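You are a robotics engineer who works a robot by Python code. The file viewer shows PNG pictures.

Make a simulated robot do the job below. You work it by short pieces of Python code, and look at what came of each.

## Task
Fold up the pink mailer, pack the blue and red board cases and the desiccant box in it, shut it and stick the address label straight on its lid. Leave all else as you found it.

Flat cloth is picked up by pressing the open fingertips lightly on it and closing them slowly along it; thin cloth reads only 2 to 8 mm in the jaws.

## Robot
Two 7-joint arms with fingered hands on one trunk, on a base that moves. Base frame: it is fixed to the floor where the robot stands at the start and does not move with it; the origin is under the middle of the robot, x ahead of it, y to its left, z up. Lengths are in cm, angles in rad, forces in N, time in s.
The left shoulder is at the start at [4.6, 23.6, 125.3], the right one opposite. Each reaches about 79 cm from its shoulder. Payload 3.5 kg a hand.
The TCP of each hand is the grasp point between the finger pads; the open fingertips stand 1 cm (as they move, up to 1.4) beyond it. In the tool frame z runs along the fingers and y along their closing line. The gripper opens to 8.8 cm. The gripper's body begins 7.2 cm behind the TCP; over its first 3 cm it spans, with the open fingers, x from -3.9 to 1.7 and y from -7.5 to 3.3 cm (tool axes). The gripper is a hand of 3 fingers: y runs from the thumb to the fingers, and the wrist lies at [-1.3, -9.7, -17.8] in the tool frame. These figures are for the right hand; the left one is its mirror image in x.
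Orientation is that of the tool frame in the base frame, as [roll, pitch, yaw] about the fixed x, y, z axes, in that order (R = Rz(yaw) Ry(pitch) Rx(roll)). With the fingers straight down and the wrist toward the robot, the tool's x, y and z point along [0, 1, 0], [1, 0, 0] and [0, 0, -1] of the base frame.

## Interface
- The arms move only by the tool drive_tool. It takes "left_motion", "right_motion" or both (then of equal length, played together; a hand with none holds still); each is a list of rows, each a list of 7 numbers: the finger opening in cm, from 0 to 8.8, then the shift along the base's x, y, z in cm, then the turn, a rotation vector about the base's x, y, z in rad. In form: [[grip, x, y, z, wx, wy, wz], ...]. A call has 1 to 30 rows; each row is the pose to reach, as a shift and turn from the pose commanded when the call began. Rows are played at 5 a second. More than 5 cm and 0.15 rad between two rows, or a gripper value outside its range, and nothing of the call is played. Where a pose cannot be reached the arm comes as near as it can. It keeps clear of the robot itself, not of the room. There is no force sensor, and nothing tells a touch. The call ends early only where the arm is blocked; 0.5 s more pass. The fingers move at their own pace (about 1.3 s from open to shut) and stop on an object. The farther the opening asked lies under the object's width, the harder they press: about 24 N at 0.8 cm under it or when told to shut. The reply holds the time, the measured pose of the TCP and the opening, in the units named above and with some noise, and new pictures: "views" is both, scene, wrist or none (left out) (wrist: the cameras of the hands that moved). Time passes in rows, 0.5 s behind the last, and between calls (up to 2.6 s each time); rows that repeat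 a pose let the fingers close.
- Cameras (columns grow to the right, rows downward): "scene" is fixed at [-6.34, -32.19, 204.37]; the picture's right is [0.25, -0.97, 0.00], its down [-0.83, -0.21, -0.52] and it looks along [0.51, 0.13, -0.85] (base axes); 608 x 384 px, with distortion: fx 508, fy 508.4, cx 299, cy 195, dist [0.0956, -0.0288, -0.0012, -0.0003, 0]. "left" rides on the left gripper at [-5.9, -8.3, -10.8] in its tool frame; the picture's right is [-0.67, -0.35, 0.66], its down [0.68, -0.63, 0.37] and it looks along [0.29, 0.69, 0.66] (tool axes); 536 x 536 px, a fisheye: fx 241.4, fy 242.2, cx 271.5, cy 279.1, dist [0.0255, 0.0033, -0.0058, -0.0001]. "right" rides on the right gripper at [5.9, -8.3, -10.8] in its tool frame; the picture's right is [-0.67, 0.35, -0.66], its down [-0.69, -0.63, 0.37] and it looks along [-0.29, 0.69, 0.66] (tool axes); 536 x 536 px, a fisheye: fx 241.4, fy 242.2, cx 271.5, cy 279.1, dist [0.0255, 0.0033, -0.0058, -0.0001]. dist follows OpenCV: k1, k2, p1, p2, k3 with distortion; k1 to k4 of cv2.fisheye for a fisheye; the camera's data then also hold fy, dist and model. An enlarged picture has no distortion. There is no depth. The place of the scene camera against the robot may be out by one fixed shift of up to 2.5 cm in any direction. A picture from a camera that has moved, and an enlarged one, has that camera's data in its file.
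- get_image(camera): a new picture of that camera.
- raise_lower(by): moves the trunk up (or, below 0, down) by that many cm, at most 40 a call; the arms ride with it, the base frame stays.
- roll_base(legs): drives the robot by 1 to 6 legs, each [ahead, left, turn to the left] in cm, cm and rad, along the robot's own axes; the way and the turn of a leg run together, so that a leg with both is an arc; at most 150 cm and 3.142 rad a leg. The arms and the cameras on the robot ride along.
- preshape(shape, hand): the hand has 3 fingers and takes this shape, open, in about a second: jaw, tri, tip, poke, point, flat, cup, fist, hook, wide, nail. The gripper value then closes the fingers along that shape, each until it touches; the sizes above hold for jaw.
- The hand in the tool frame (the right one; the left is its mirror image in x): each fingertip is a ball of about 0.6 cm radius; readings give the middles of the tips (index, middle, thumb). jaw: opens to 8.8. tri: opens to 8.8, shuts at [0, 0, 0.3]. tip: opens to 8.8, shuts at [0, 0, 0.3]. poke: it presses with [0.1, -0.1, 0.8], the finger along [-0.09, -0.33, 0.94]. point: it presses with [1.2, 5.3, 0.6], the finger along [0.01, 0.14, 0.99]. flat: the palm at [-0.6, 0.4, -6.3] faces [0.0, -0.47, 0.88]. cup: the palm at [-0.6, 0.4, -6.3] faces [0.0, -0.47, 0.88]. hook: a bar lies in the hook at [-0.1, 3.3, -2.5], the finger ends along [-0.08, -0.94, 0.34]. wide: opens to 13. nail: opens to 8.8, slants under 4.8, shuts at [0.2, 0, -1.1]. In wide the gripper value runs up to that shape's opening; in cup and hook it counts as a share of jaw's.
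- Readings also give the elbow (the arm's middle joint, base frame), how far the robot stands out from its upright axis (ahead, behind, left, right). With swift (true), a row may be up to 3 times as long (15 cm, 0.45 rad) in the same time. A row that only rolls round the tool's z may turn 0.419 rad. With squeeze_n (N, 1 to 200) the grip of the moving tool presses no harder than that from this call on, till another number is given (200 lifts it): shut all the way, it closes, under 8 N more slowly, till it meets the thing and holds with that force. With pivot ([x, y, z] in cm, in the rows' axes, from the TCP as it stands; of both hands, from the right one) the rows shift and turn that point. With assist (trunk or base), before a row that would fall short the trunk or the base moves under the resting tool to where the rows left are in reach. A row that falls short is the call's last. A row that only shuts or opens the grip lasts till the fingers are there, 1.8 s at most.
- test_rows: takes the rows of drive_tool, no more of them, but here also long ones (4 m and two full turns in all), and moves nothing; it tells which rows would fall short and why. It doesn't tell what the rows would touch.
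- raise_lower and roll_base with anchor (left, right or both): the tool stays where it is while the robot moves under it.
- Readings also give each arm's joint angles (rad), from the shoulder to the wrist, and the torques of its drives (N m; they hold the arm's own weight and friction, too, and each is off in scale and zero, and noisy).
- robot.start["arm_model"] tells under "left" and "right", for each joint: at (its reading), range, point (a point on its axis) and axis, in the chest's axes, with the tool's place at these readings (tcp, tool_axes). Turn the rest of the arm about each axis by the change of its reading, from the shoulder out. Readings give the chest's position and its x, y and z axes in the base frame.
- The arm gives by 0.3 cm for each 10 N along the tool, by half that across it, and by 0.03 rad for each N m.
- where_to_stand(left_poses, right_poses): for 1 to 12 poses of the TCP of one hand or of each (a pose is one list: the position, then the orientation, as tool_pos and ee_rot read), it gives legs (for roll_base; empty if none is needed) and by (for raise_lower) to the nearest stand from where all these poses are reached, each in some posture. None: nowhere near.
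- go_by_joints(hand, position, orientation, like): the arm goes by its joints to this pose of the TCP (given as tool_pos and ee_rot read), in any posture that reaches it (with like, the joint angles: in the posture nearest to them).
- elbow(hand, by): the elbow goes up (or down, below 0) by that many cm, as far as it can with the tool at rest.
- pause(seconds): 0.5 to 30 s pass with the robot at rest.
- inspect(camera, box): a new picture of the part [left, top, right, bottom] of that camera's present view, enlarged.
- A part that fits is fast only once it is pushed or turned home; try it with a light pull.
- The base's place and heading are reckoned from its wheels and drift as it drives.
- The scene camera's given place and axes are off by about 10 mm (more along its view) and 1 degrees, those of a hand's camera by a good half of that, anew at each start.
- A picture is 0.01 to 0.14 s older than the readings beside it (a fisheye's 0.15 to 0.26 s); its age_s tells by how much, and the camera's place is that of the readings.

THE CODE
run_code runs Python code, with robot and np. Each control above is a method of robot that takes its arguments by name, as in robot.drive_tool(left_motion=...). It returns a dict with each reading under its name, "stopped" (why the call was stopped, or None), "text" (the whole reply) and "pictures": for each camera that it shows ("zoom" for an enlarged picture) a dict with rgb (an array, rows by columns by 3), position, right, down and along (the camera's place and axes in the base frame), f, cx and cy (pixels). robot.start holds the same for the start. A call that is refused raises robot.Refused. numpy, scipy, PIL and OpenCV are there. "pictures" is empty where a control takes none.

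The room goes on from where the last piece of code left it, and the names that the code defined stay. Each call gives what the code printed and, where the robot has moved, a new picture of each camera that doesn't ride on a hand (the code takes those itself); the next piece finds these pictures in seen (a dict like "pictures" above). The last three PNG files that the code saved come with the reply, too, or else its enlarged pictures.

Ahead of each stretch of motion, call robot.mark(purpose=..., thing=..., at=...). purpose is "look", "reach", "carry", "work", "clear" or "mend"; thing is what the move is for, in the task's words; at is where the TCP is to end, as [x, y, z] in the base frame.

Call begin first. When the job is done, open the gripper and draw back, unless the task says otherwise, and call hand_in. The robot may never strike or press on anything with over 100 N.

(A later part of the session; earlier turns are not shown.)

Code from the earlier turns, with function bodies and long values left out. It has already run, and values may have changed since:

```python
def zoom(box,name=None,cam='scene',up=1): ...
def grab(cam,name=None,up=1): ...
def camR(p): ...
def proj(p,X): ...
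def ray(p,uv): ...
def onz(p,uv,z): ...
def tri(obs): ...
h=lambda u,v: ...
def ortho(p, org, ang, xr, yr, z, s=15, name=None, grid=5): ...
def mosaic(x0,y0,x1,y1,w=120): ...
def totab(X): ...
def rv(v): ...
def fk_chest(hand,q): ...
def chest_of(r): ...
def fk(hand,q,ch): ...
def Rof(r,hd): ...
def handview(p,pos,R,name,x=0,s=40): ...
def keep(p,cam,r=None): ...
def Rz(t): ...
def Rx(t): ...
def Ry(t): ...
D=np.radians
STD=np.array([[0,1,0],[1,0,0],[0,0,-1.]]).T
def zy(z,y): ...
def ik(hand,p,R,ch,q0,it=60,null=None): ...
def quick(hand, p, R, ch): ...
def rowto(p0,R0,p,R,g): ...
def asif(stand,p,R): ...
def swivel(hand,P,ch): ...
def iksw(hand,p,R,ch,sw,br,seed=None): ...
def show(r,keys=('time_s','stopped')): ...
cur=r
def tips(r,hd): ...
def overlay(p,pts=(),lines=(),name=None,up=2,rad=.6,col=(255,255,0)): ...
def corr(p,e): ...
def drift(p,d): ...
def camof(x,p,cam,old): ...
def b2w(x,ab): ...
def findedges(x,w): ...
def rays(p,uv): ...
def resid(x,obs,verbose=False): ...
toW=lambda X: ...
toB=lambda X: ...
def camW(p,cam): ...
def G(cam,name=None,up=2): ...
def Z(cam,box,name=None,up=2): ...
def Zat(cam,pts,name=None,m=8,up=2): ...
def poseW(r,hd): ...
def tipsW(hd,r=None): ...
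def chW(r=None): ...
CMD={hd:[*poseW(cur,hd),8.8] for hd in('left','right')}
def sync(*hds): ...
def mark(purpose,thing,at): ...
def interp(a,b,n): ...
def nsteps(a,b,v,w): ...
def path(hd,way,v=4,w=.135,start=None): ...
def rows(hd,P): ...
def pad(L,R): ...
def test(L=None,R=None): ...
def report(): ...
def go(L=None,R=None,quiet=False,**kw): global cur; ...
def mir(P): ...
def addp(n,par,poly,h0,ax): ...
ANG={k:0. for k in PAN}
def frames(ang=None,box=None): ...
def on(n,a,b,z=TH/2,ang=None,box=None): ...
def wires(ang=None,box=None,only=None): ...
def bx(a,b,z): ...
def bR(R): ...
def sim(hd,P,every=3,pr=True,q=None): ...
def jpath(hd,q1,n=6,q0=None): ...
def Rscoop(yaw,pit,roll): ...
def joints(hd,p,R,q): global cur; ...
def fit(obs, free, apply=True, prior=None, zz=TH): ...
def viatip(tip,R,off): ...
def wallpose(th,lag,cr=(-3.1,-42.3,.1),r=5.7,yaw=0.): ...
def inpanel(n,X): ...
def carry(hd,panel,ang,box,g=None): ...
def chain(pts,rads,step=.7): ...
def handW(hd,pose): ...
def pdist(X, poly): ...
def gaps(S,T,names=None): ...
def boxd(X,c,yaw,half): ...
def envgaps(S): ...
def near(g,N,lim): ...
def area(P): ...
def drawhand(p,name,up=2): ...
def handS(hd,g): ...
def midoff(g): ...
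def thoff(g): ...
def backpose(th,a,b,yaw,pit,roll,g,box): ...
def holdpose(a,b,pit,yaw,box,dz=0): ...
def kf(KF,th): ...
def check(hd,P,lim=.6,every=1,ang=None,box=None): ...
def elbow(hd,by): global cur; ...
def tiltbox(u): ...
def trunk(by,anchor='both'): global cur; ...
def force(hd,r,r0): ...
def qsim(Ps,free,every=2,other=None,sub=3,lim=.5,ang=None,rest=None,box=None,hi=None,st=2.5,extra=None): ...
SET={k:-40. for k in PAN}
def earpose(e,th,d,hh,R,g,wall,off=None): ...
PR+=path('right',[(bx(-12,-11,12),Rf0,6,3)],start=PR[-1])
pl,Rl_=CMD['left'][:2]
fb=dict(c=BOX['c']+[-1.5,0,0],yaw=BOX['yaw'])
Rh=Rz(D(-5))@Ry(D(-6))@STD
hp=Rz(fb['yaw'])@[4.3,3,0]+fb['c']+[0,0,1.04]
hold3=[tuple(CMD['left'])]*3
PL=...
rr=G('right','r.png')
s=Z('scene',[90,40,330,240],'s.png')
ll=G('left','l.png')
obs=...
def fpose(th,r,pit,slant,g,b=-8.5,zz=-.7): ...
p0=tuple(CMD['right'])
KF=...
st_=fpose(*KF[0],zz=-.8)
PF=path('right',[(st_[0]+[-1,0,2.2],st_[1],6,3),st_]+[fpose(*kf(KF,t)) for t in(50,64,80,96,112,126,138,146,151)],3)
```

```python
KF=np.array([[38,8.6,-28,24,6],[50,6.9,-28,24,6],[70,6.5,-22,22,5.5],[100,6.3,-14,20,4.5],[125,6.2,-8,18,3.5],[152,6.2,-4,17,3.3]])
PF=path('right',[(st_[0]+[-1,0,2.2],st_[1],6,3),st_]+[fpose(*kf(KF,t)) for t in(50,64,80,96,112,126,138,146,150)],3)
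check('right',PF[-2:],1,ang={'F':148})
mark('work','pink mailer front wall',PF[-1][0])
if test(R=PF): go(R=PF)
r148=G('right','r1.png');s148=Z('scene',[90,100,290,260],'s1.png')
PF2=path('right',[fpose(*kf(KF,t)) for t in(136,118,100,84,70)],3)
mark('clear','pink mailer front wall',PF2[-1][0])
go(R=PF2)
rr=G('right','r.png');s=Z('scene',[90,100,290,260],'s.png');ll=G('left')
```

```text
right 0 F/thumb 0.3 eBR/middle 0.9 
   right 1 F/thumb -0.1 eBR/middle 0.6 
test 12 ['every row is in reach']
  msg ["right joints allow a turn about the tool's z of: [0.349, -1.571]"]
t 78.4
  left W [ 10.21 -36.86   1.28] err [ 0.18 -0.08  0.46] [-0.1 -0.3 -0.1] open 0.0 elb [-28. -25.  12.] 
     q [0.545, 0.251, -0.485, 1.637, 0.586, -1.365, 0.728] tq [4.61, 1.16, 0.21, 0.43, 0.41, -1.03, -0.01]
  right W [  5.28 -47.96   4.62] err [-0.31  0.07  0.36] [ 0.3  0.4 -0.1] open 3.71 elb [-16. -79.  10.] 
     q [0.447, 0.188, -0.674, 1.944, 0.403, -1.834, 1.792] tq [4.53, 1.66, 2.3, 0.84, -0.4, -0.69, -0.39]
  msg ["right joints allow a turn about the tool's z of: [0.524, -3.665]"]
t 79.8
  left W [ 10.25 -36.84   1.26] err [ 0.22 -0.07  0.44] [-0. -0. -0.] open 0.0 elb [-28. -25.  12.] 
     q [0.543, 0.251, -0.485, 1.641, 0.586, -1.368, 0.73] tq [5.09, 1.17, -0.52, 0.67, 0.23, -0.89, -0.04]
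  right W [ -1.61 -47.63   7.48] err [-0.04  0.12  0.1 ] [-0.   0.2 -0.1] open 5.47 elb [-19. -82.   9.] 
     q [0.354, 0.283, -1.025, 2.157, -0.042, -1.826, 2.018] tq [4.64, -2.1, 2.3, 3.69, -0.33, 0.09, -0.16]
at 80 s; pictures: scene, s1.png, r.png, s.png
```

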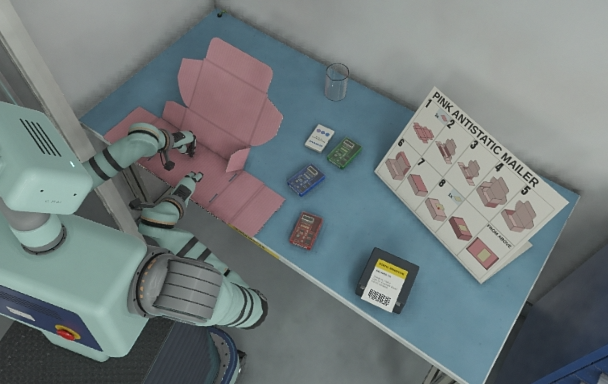

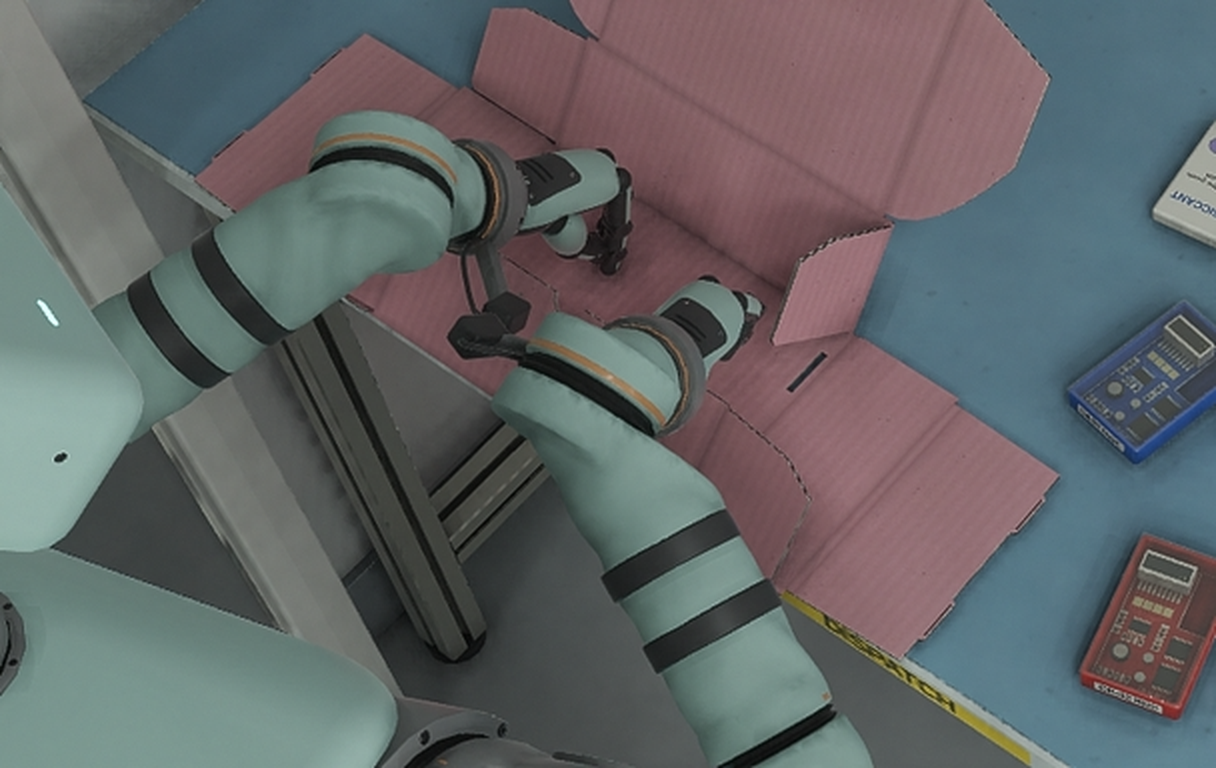

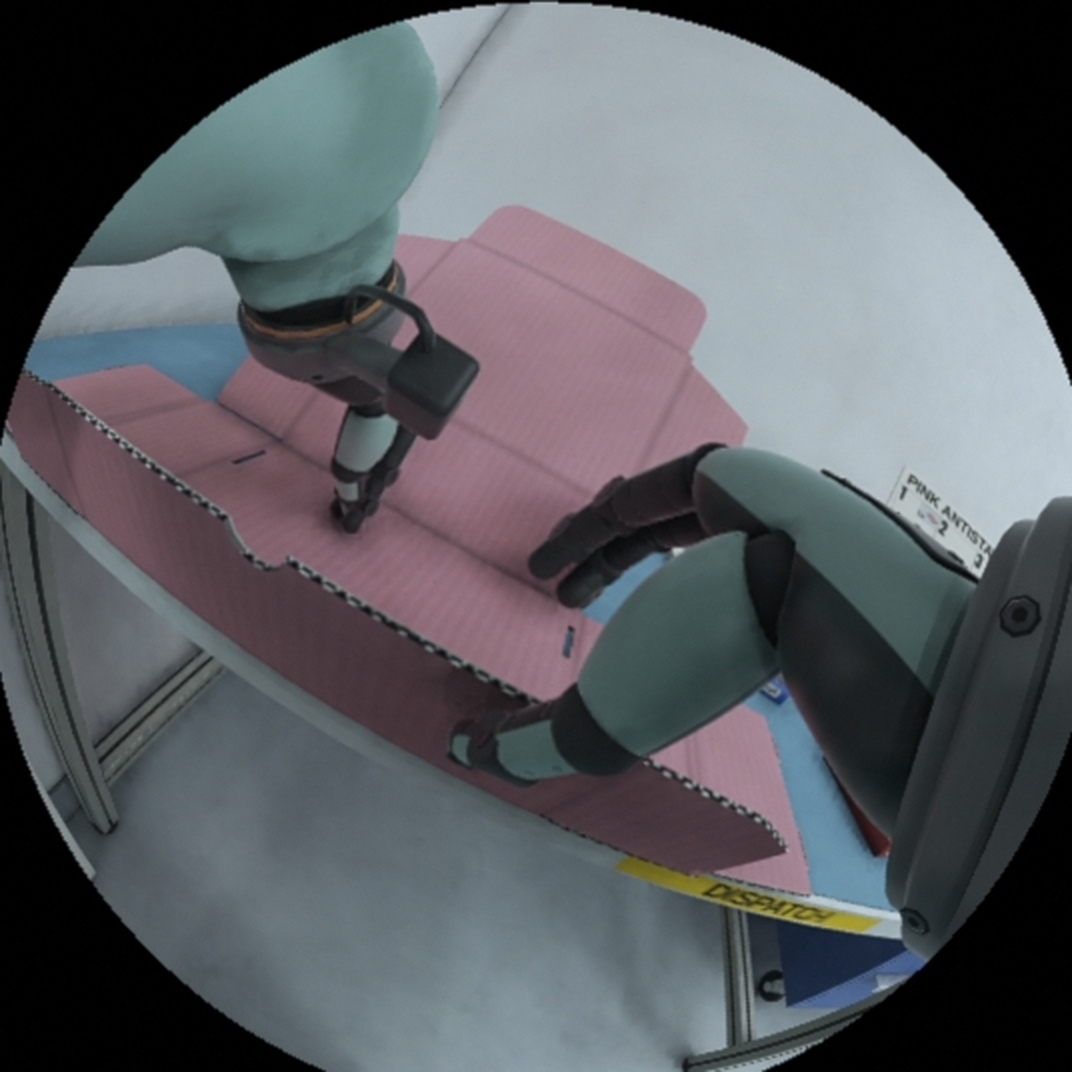

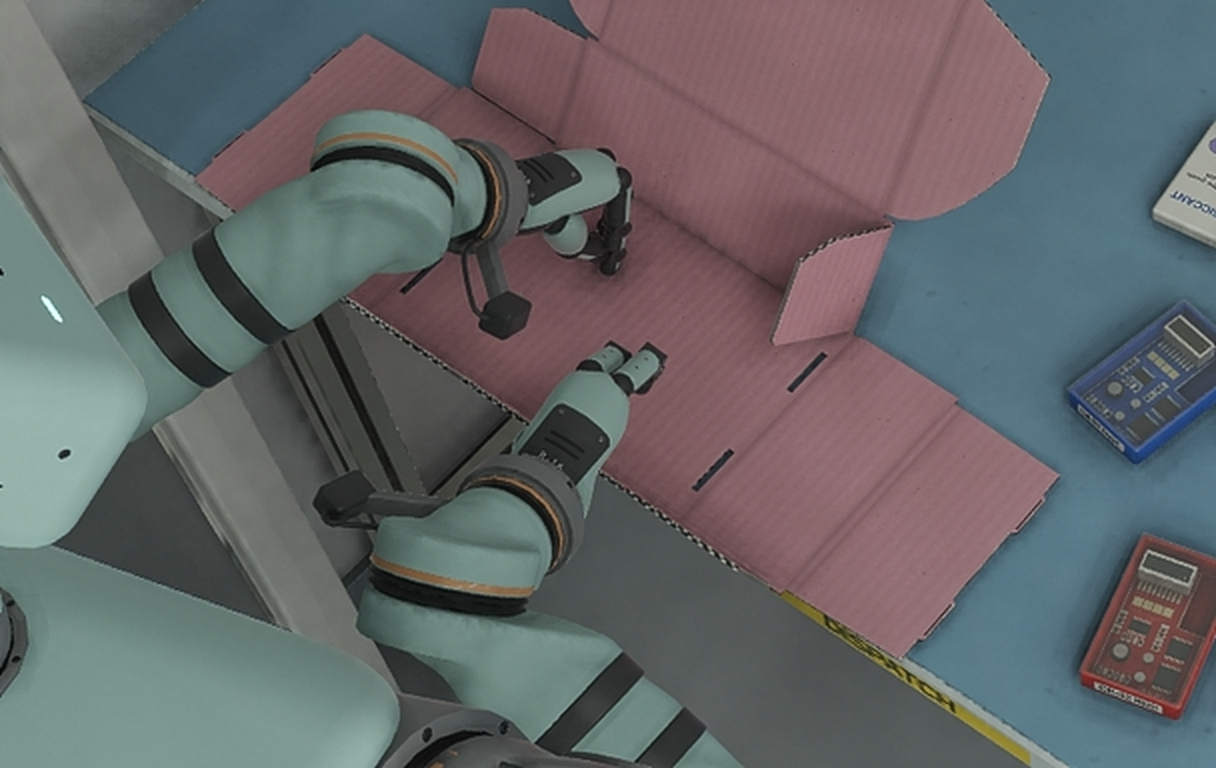

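```python
ANG.update(F=70)
ob0=[(s,(1052,77),'wR',28.55,-18.33),(s,(890,216),'lid',15.95,-11.5),(s,(599,39),'lid',15.95,11.5),(s,(365,34),'iL',7.52,28.72),(s,(194,178),'iL',-7.52,28.72),(s,(825,354),'base',5.95,-11.95),(s,(696,490),'base',-5.95,-11.95),(s,(902,658),'iR',-7.52,-28.72),(s,(1059,476),'iR',7.52,-28.72),(s,(772,341),'eBR',8.95,-20.05,0),(s,(800,259),'eBR',14.05,-20.05,0)]
obs=ob0+[(rr,(788,851),'eFR',-14.05,-20.05,.1),(rr,(809,893),'iR',-7.52,-28.72),(rr,(224,514),'F',-15.8,1.05,.1),(rr,(289,559),'F',-15.8,-1.05,.1),(rr,(234,462),'base',2.65,11.95),(rr,(265,453),'base',5.95,11.95),(rr,(570,627),'base',5.95,-11.95),(rr,(690,356),'lid',31.5,-11.5),(rr,(146,365),'iL',7.52,28.72)]
fit(obs,['n','l','yaw','F','B','eBR','eFR'])
print(inpanel('F',tipsW('right')))
ANG0=dict(ANG);ANG['F']=140
fit([(s148,(552,287),'F',-15.8,1.05,.1),(s148,(587,315),'F',-15.8,-1.05,.1),(s148,(708,391),'F',-15.8,-12.28,.1),(s148,(810,498),'eFR',-14.05,-20.05,.1)],['F','eFR'],apply=False);ANG.update(ANG0)
print(on('iR',-7.52,-28.72),on('oR',-8.17,-20.45))
```

```text
{'n': 7.3, 'l': -39.5, 'yaw': -0.5, 'F': 69.9, 'B': 53.0, 'eBR': 96.8, 'eFR': -2.3}
res [0.13 0.39 0.15 0.16 0.13 0.13 0.1  0.14 0.3  0.17 0.18 0.06 0.25 0.08 0.29 0.01 0.13 0.11 0.52 0.15]
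[[-15.34  -7.72   5.41]
 [-14.89  -9.     5.39]
 [-15.    -7.95  -1.46]]
{'F': 136.5, 'eFR': -5.9}
res [0.28 0.54 1.26 0.21]
[ -0.51 -68.2    0.08] [ -1.09 -59.92   0.08]
at 80 s; pictures: none, as the robot has not moved
```

```python
SET.update(F=70.,eFR=-40.);ANG['eFR']=0
p0=tuple(CMD['right'])
Re2=bR(Ry(D(-14))@Rscoop(90,60,-90))
def fe(th,d,hh,g,wall): return earpose('eFR',th,d,hh,Re2,g,wall)
pre=fe(-16,6.0,5.0,4,70)
way=[(p0[0]+[-1.6,-.5,3.8],None,5,2.5),(pre[0]+[-.3,1.5,5.5],Re2,4,3.2),(pre[0],Re2,4,3)]
way+=[fe(t,5.4,4.2,g,w) for t,g,w in zip((10,36,62,88,110,130,149),(4,4.5,5.5,6,5.6,4.6,3.2),(78,82,80,76,73,72,72))]
PE=path('right',way,3,.14);print(len(PE))
A,A0=qsim(('right',PE,p0),['F','eFR'],other=('left',(*poseW(cur,'left'),0)),sub=4,every=1,lim=.8)
test(R=PE)
```

```text
15
0 F=69 eFR=0 |  |  | hands 3.4 | other: 
1 F=69 eFR=0 |  |  | hands 3.5 | other: 
2 F=69 eFR=0 |  |  | hands 6.1 | other: 
3 F=69 eFR=0 |  |  | hands 9.0 | other: 
4 F=69 eFR=0 |  |  | hands 11.9 | other: 
5 F=69 eFR=0 | eFR/middle 0.8 |  | hands 13.1 | other: 
6 F=69 eFR=0 | eFR/middle 0.8 |  | hands 14.6 | other: 
7 F=77 eFR=0 | eFR/middle -0.0 |  | hands 14.1 | other: 
8 F=83 eFR=8 | eFR/index -0.0 |  | hands 13.8 | other: 
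9 F=78 eFR=40 | eFR/index -0.0 |  | hands 13.1 | other: 
10 F=73 eFR=68 | eFR/index -0.0 |  | hands 11.7 | other: 
11 F=69 eFR=93 | eFR/index -0.0 |  | hands 9.5 | other: 
12 F=70 eFR=114 | F/thumb -0.0 eFR/index -0.0 |  | hands 7.5 | other: 
13 F=70 eFR=133 | F/thumb -0.0 eFR/index -0.0 |  | hands 5.8 | other: 
14 F=68 eFR=149 | F/thumb -0.0 eFR/index -0.0 |  | hands 4.5 | other: 
max {'F': 87, 'eFR': 149} set {'F': 70, 'eFR': 79}
test 15 ['right hand would fall short: row 5 (row 5: joint 4 at its end (1 is at the shoulder); short by 0.8 cm and 0.017 rad; another posture of the arm reaches the last pose; with assist the robot looks for a place from which the rows are in reach)']
at 80 s; pictures: scene
```

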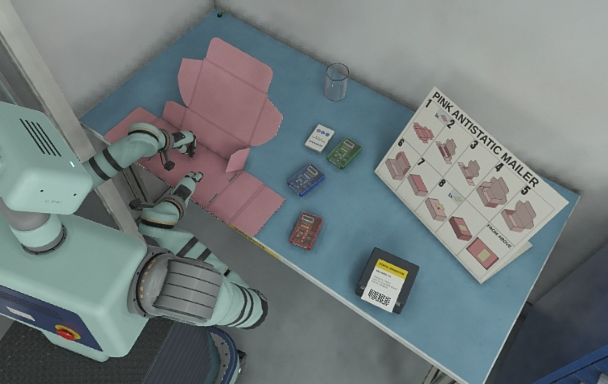

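```python
Re2=bR(Ry(D(-5))@Rscoop(90,62,-90))
pre=fe(-17,6.0,5.2,3.5,70)
way=[(p0[0]+[-.8,-.5,2.2],bR(Ry(D(-14))@Rx(D(24))@STD),4.5,2.5),(p0[0]+[-2.5,-5,2.6],Re2,3.5,3),(pre[0]+[0,.8,3.3],Re2,3.5,3.2),(pre[0],Re2,3.5,3.5)]
way+=[fe(t,5.4,4.2,g,w) for t,g,w in zip((10,36,62,88,110,130,148),(4,4.5,5.5,6,5.6,4.6,3.2),(78,82,80,76,73,72,72))]
PE=path('right',way,3,.14);print(len(PE))
A,A0=qsim(('right',PE,p0),['F','eFR'],other=('left',(*poseW(cur,'left'),0)),sub=4,every=1,lim=1)
test(R=PE)
```

```text
15
0 F=69 eFR=0 | F/thumb 0.6 |  | hands 3.6 | other: 
1 F=69 eFR=0 |  |  | hands 3.5 | other: 
2 F=69 eFR=0 |  |  | hands 5.7 | other: 
3 F=69 eFR=0 |  |  | hands 8.1 | other: 
4 F=69 eFR=0 | eFR/middle 0.8 |  | hands 10.4 | other: 
5 F=69 eFR=0 | eFR/middle 1.0 |  | hands 12.8 | other: 
6 F=69 eFR=0 | eFR/index 0.5 |  | hands 14.4 | other: 
7 F=79 eFR=0 | eFR/middle -0.0 |  | hands 14.0 | other: 
8 F=86 eFR=8 | eFR/index -0.0 |  | hands 13.8 | other: 
9 F=80 eFR=41 | eFR/index -0.0 |  | hands 13.1 | other: 
10 F=73 eFR=69 | eFR/index -0.0 |  | hands 11.7 | other: 
11 F=69 eFR=93 | F/thumb 0.7 eFR/index -0.0 |  | hands 9.5 | other: 
12 F=71 eFR=114 | F/thumb -0.0 eFR/index -0.0 |  | hands 7.5 | other: 
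13 F=70 eFR=133 | F/thumb -0.0 eFR/index -0.0 |  | hands 5.8 | other: 
14 F=70 eFR=149 | F/thumb -0.0 eFR/index -0.0 |  | hands 4.6 | other: 
max {'F': 88, 'eFR': 149} set {'F': 70, 'eFR': 79}
test 15 ['every row is in reach']
at 80 s; pictures: scene
```

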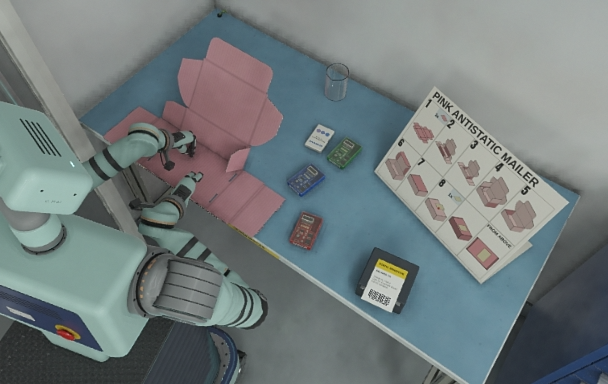

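```python
mark('work','pink mailer front right ear',PE[-1][0])
go(R=PE+[PE[-1]])
r1=G('right','r1.png');s1=Z('scene',[130,120,290,250])
P2=path('right',[fe(122,5.6,4.4,5.4,72),fe(96,6.3,4.8,7.0,72),(fe(85,6.3,4.8,7,72)[0]+[.3,-1,2.5],Re2,7),(bx(-3,-14,11.5),bR(Rz(D(15))@Ry(D(-3))@Rscoop(90,66,-90)),6,3)],3)
check('right',P2[2:],.8,ang={'eFR':88,'F':72})
mark('clear','pink mailer front right ear',P2[-1][0])
if test(R=P2): go(R=P2)
rr=G('right','r.png');s=Z('scene',[130,120,290,250],'s.png');ll=G('left')
```

```text
msg ["right joints allow a turn about the tool's z of: [0.349, -4.538]"]
t 83.7
  left W [ 10.19 -36.83   1.16] err [ 0.16 -0.06  0.34] [ 0.  0. -0.] open 0.0 elb [-27. -24.  12.] 
     q [0.543, 0.251, -0.483, 1.644, 0.588, -1.375, 0.731] tq [6.02, 0.32, -0.19, 1.18, 0.42, -0.31, -0.09]
  right W [ -1.22 -47.49   5.31] err [-0.04  0.03 -0.01] [ 0.2  0.1 -0.1] open 2.23 elb [-22. -81.   8.] 
     q [0.236, 0.208, -0.756, 2.154, 0.237, -1.651, 1.778] tq [4.43, -1.96, 1.87, 4.14, -0.19, 0.21, -0.15]
   right 0 eFR/index -0.4 
test 6 ['every row is in reach']
  msg ["right joints allow a turn about the tool's z of: [0.698, -5.236]"]
t 85.7
  left W [ 10.22 -36.84   1.16] err [ 0.19 -0.06  0.34] [ 0.1 -0.   0. ] open 0.0 elb [-27. -24.  12.] 
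     q [0.543, 0.251, -0.483, 1.646, 0.588, -1.375, 0.731] tq [6.19, 0.31, -0.4, 1.28, 0.48, -0.34, -0.03]
  right W [  4.   -53.7   11.49] err [-0.13 -0.18 -0.01] [-0.2 -0.  -0.1] open 5.63 elb [-15. -86.  12.] 
     q [0.403, 0.436, -0.452, 2.255, 0.887, -1.784, 1.524] tq [5.87, 2.57, 3.04, 3.45, -0.18, 0.32, -0.09]
at 86 s; pictures: scene, r1.png, r.png, s.png
```

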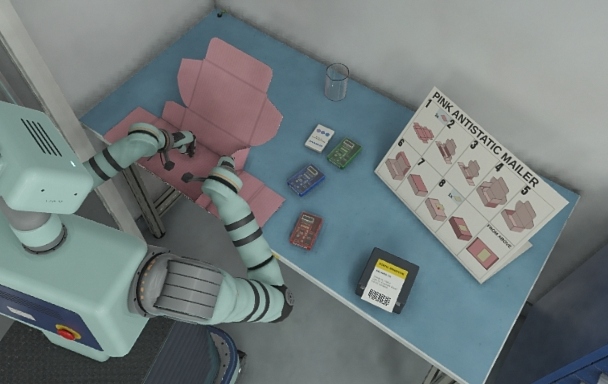

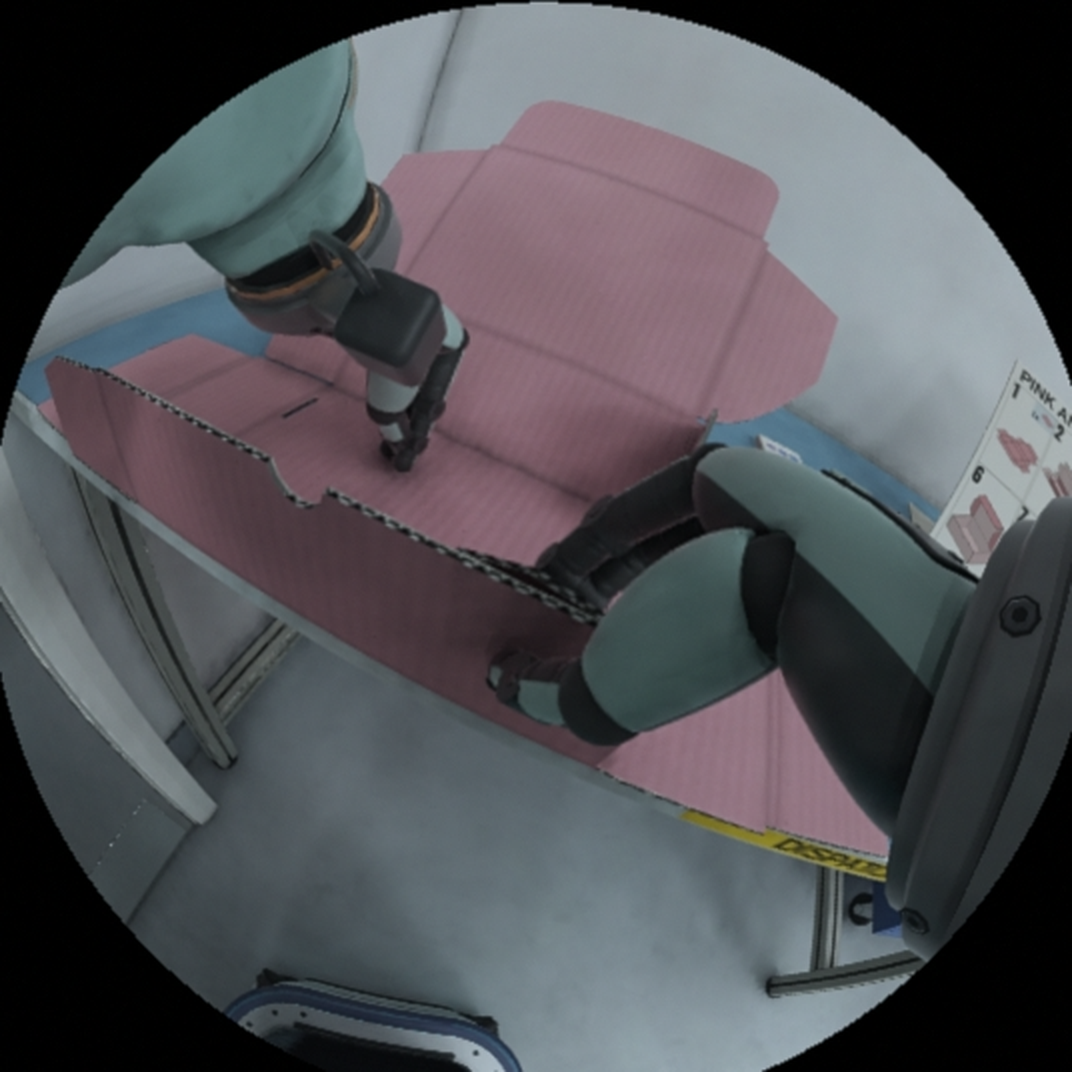

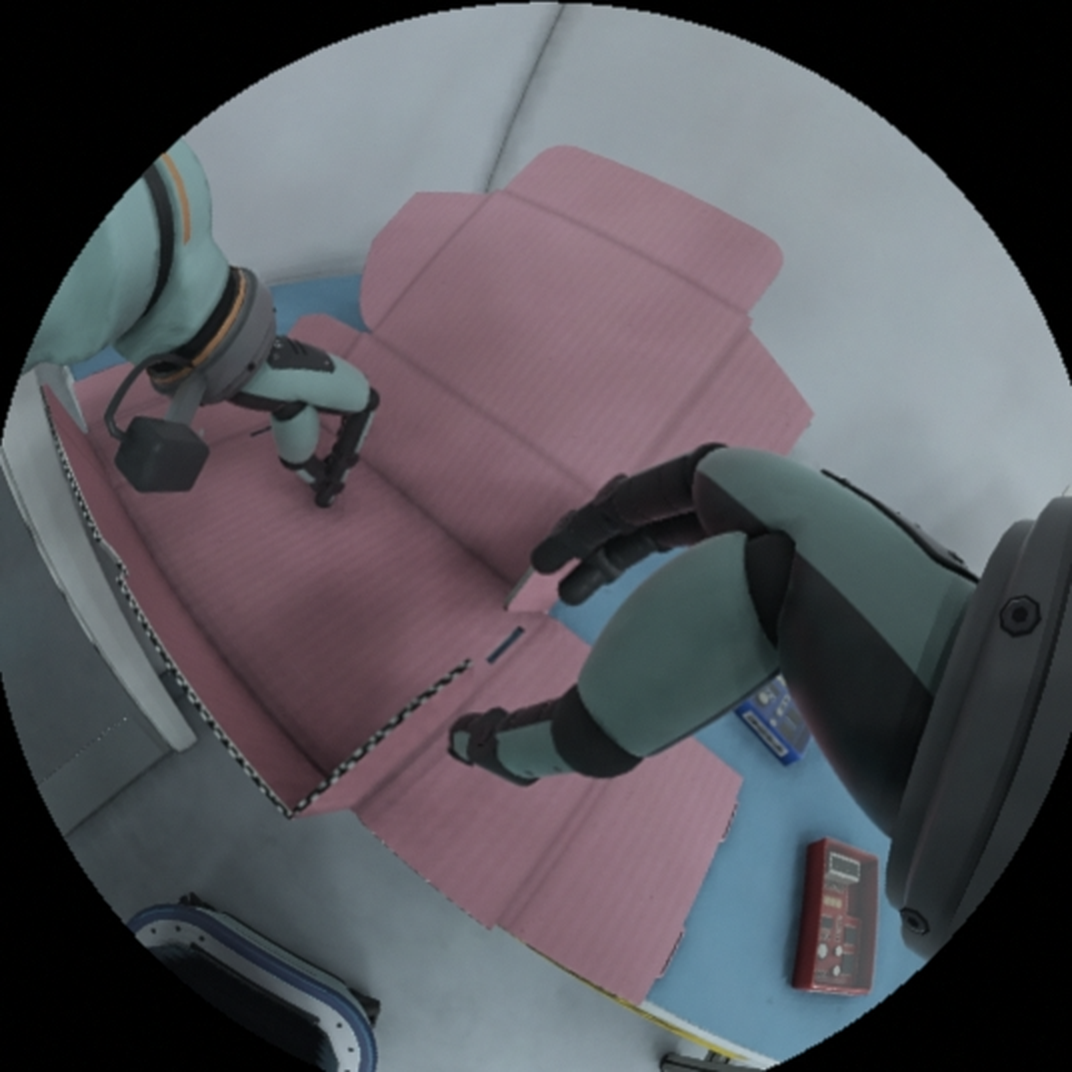

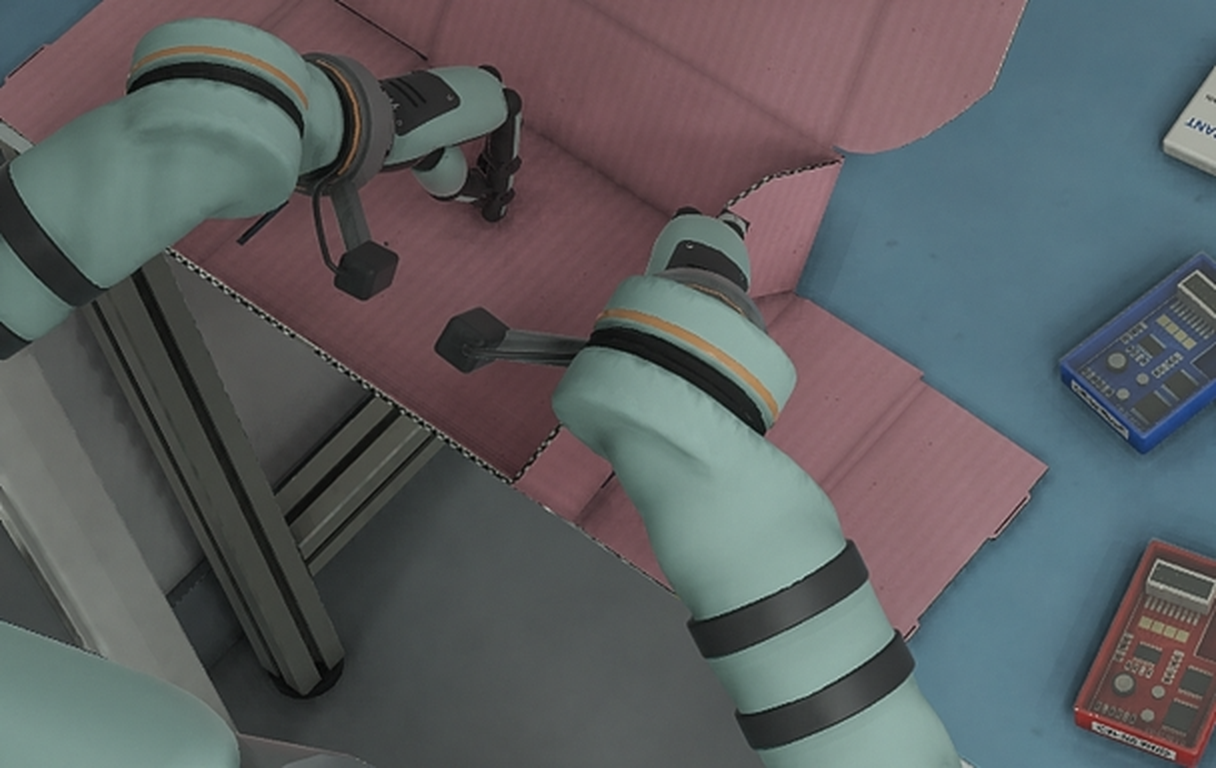

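```python
ANG.update(eFR=90)
obs=[(s,(1048,467),'iR',7.52,-28.72),(s,(836,149),'lid',15.95,-11.5),(s,(992,88),'wR',22.75,-18.33),(s,(513,482),'F',-15.7,-12.28,.1),(s,(241,242),'base',-5.95,11.95),(s,(429,58),'base',8.25,12.3),(s,(724,207),'eBR',14.05,-20.05,0),
(rr,(291,815),'F',-15.7,-12.28,.1),(rr,(470,662),'eFR',-8.95,-20.05,.1),(rr,(359,753),'eFR',-14.05,-20.05,.1),(rr,(640,1003),'iR',-7.52,-28.72),(rr,(743,779),'iR',7.52,-28.72),(rr,(522,629),'base',5.95,-11.95),(rr,(490,661),'base',2.65,-11.95),(rr,(815,412),'wR',28.55,-18.33),(rr,(417,192),'wL',28.55,18.33),(rr,(507,607),'eBR',8.95,-20.05,.1),(rr,(124,574),'F',-15.8,-1.05,.1),(rr,(492,929),'oR',-8.17,-20.45)]
fit(obs,['n','l','yaw','F','B','eBR','eFR'])
overlay(rr,lines=wires(),name='r.png');overlay(ll,lines=wires(),name='l.png');
```

```text
{'n': 7.3, 'l': -39.6, 'yaw': -0.0, 'F': 68.6, 'B': 53.8, 'eBR': 96.8, 'eFR': 90.5}
res [0.55 0.32 0.18 0.16 0.1  0.11 0.3  0.2  0.89 4.82 0.28 0.13 0.03 0.1  0.24 0.19 0.15 0.36 0.14]
at 86 s; pictures: r.png, l.png
```

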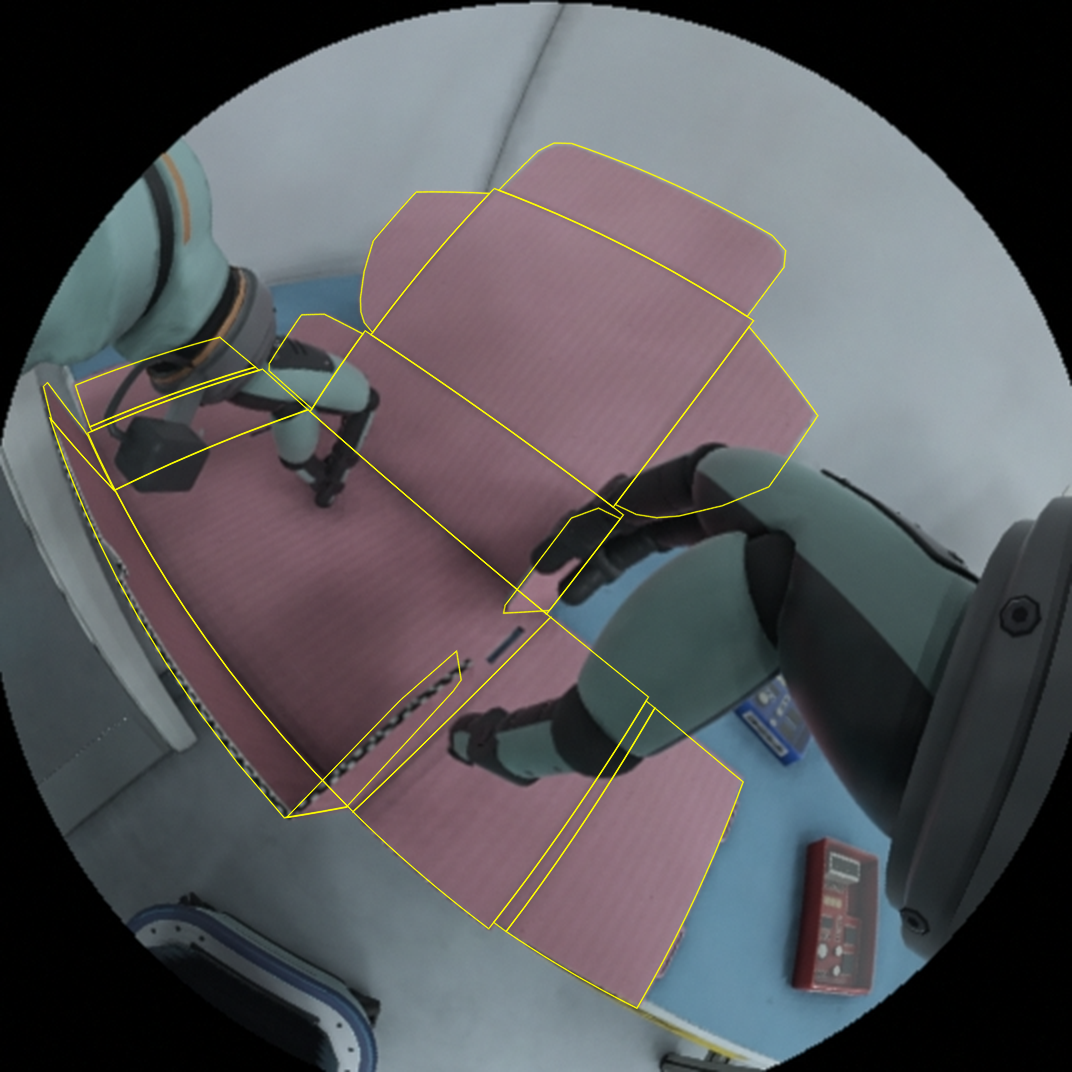

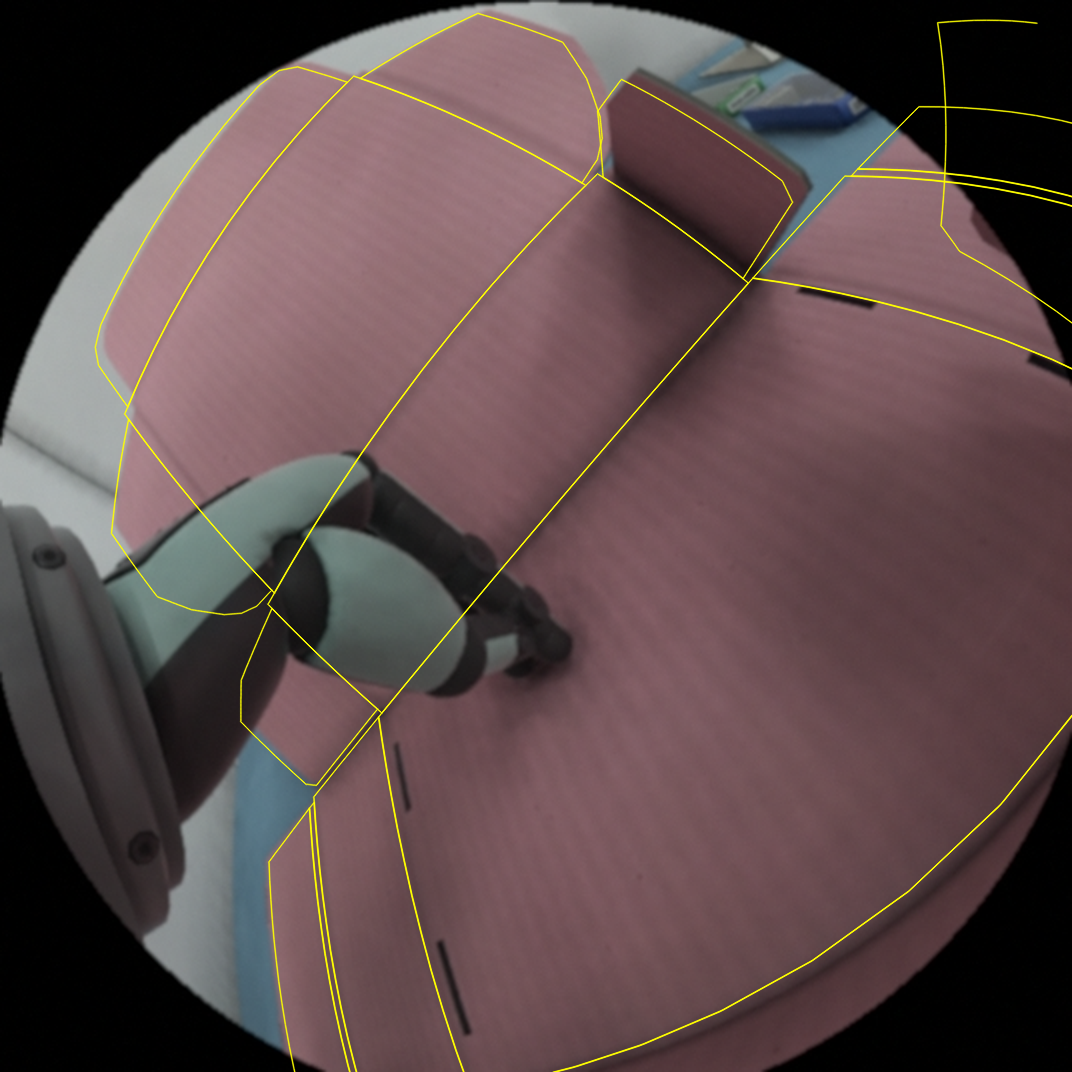

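```python
ANG.update(eFR=87,F=69.5)
Rend=bR(Ry(D(-26))@Rz(D(90))@STD)
PC2=np.array([0,-.15,.25])
def bear(B,e,g,back=0):
    R1,_=frames({'B':B,'eBR':e})['eBR'];R0,_=frames({'B':88,'eBR':90})['eBR'];R=R1@R0.T@Rend
    return on('eBR',8.17+4.7,-12.28-5.4,.1,{'B':B,'eBR':e})-R@PC2-back*R[:,2],R,g
g0=bear(54,97,3.5);h0=bear(54,97,3.5,4.2)
P1=path('right',[(h0[0]+[-1,0,.6],h0[1],4,3),(g0[0],g0[1],3.5,2.3),(g0[0],g0[1],0)])
P2=path('right',[bear(62,95,0),bear(72,92,0),bear(80,90,0),bear(87,88,0)],3,.145)
print(len(P1),len(P2));check('right',P1,.8);check('right',P2[-1:],1.5,ang={'B':87,'eBR':88});sim('right',P1+P2,4)
mark('reach','pink mailer back right ear',g0[0])
if test(R=P1+P2):
    go(R=P1+[P1[-1]]);print(cur['right_fingertips']);G('right','r1.png')
```

```text
14 13
   right 13 eBR/thumb -0.1 
   right 0 eBR/thumb -0.1 
  3 [ 0.62  0.57 -0.46  1.97  1.26 -1.56  0.94] err 0.0 0.00 elb [ -8. -87.  16.] wr [  4. -64.  28.]
  7 [ 0.86  0.56 -0.51  1.61  1.64 -1.61  0.35] err 0.0 0.00 elb [ -4. -84.  21.] wr [ 13. -62.  29.]
  11 [ 0.94  0.48 -0.54  1.34  1.73 -1.67 -0.  ] err 0.0 0.00 elb [ -3. -80.  22.] wr [ 17. -60.  27.]
  15 [ 0.53  0.6  -0.53  2.11  1.02 -1.52  1.23] err 0.0 0.00 elb [-11. -89.  15.] wr [  0. -64.  26.]
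  19 [ 0.75  0.65 -0.63  1.78  1.37 -1.34  0.46] err 0.0 0.00 elb [ -6. -87.  20.] wr [  8. -63.  26.]
  23 [ 0.86  0.61 -0.7   1.58  1.52 -1.37 -0.09] err 0.0 0.00 elb [ -4. -85.  21.] wr [ 12. -61.  25.]
  26 [ 0.67  0.63 -0.72  1.85  1.09 -1.2  -0.18] err 0.0 0.00 elb [ -7. -88.  18.] wr [  4. -62.  22.]
test 27 ['every row is in reach']
  msg ["right joints allow a turn about the tool's z of: [2.443, -0.873]"]
t 91.6
  left W [ 10.22 -36.84   1.17] err [ 0.19 -0.07  0.35] [ 0.1 -0.   0. ] open 0.0 elb [-28. -25.  12.] 
     q [0.541, 0.251, -0.483, 1.649, 0.586, -1.377, 0.733] tq [5.93, 0.13, -0.09, 1.0, 0.51, -0.39, 0.08]
  right W [ 14.07 -50.94   7.2 ] err [ 0.08  0.11 -0.09] [ 0.1 -0.3  0. ] open 0.01 elb [ -3. -81.  21.] 
     q [0.913, 0.463, -0.534, 1.33, 1.691, -1.648, -0.037] tq [14.13, 3.95, 5.69, 3.84, 0.68, 0.69, -0.08]
[[0.6, 0.29, 0.3], [-0.8, 0.26, 0.32], [0.06, -0.6, 0.18]]
at 92 s; pictures: scene, r1.png
```

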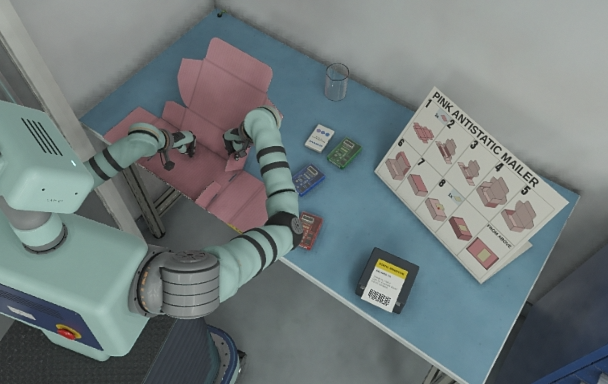

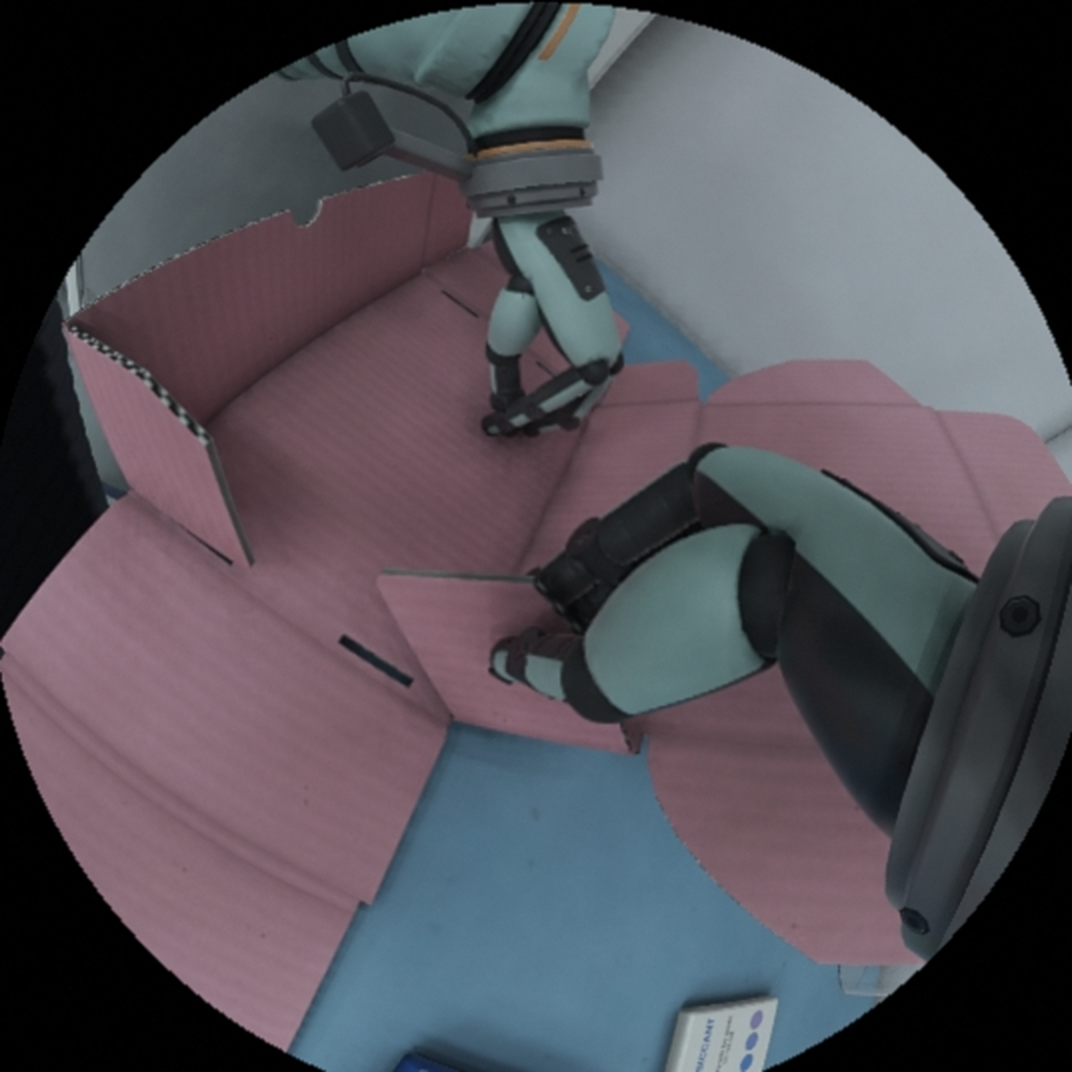

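```python
P2=path('right',[bear(62,95,0),bear(70,92,0),bear(78,90,0),bear(86,88,0)],3,.149)
e=P2[-1];P3=[e]+[(e[0]+np.array([-2.0,0,0])*t,Rz(D(-2*t))@e[1],0) for t in(.3,.65,1,1,1)]
pl,Rl_=CMD['left'][:2];Rh=Rz(D(-10))@Ry(D(-6))@STD;hp=np.array([8.3,-33.7,.85])
PL=[tuple(CMD['left'])]*len(P2)+[(pl+[0,0,1.3],Rl_,0),(pl+[-.7,1,1.6],Rz(D(-2))@Rl_,0),(hp+[.5,-.8,1.6],Rh,0),(hp+[0,0,1.3],Rh,0),(hp+[0,0,.7],Rh,0),(hp,Rh,0)]
mark('work','pink mailer back wall',P3[-1][0])
sim('left',PL[-3:],3)
if test(L=PL,R=P2+P3): go(L=PL,R=P2+P3)
print(tipsW('left'))
rr=G('right','r.png');s=Z('scene',[90,60,330,260],'s.png');ll=G('left','l.png')
```

```text
2 [ 0.5   0.36 -0.46  1.7   0.72 -1.32  0.59] err 0.0 0.00 elb [-29. -21.  12.] wr [ -3. -30.  18.]
test 11 ['every row is in reach']
  msg ["left joints allow a turn about the tool's z of: [2.618, -1.047]", "right joints allow a turn about the tool's z of: [1.222, -5.061]"]
t 94.6
  left W [  8.57 -33.71   1.2 ] err [ 0.27 -0.01  0.35] [0.2 0.1 0.2] open 0.0 elb [-29. -21.  12.] 
     q [0.508, 0.37, -0.464, 1.705, 0.73, -1.33, 0.609] tq [8.26, 1.46, 1.13, 2.56, 0.25, -0.2, -0.03]
  right W [  8.38 -51.84   5.36] err [ 0.03  0.07 -0.03] [ 0.3 -0.2  0.1] open 0.01 elb [-11. -86.  14.] 
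     q [0.541, 0.501, -0.572, 1.932, 1.045, -1.395, -0.168] tq [6.95, 4.42, 3.53, 2.71, -0.07, 0.16, -0.13]
[[  8.14 -34.15   1.1 ]
 [  8.87 -32.76   1.04]
 [  9.07 -33.76   1.34]]
at 95 s; pictures: scene, r.png, s.png, l.png
```

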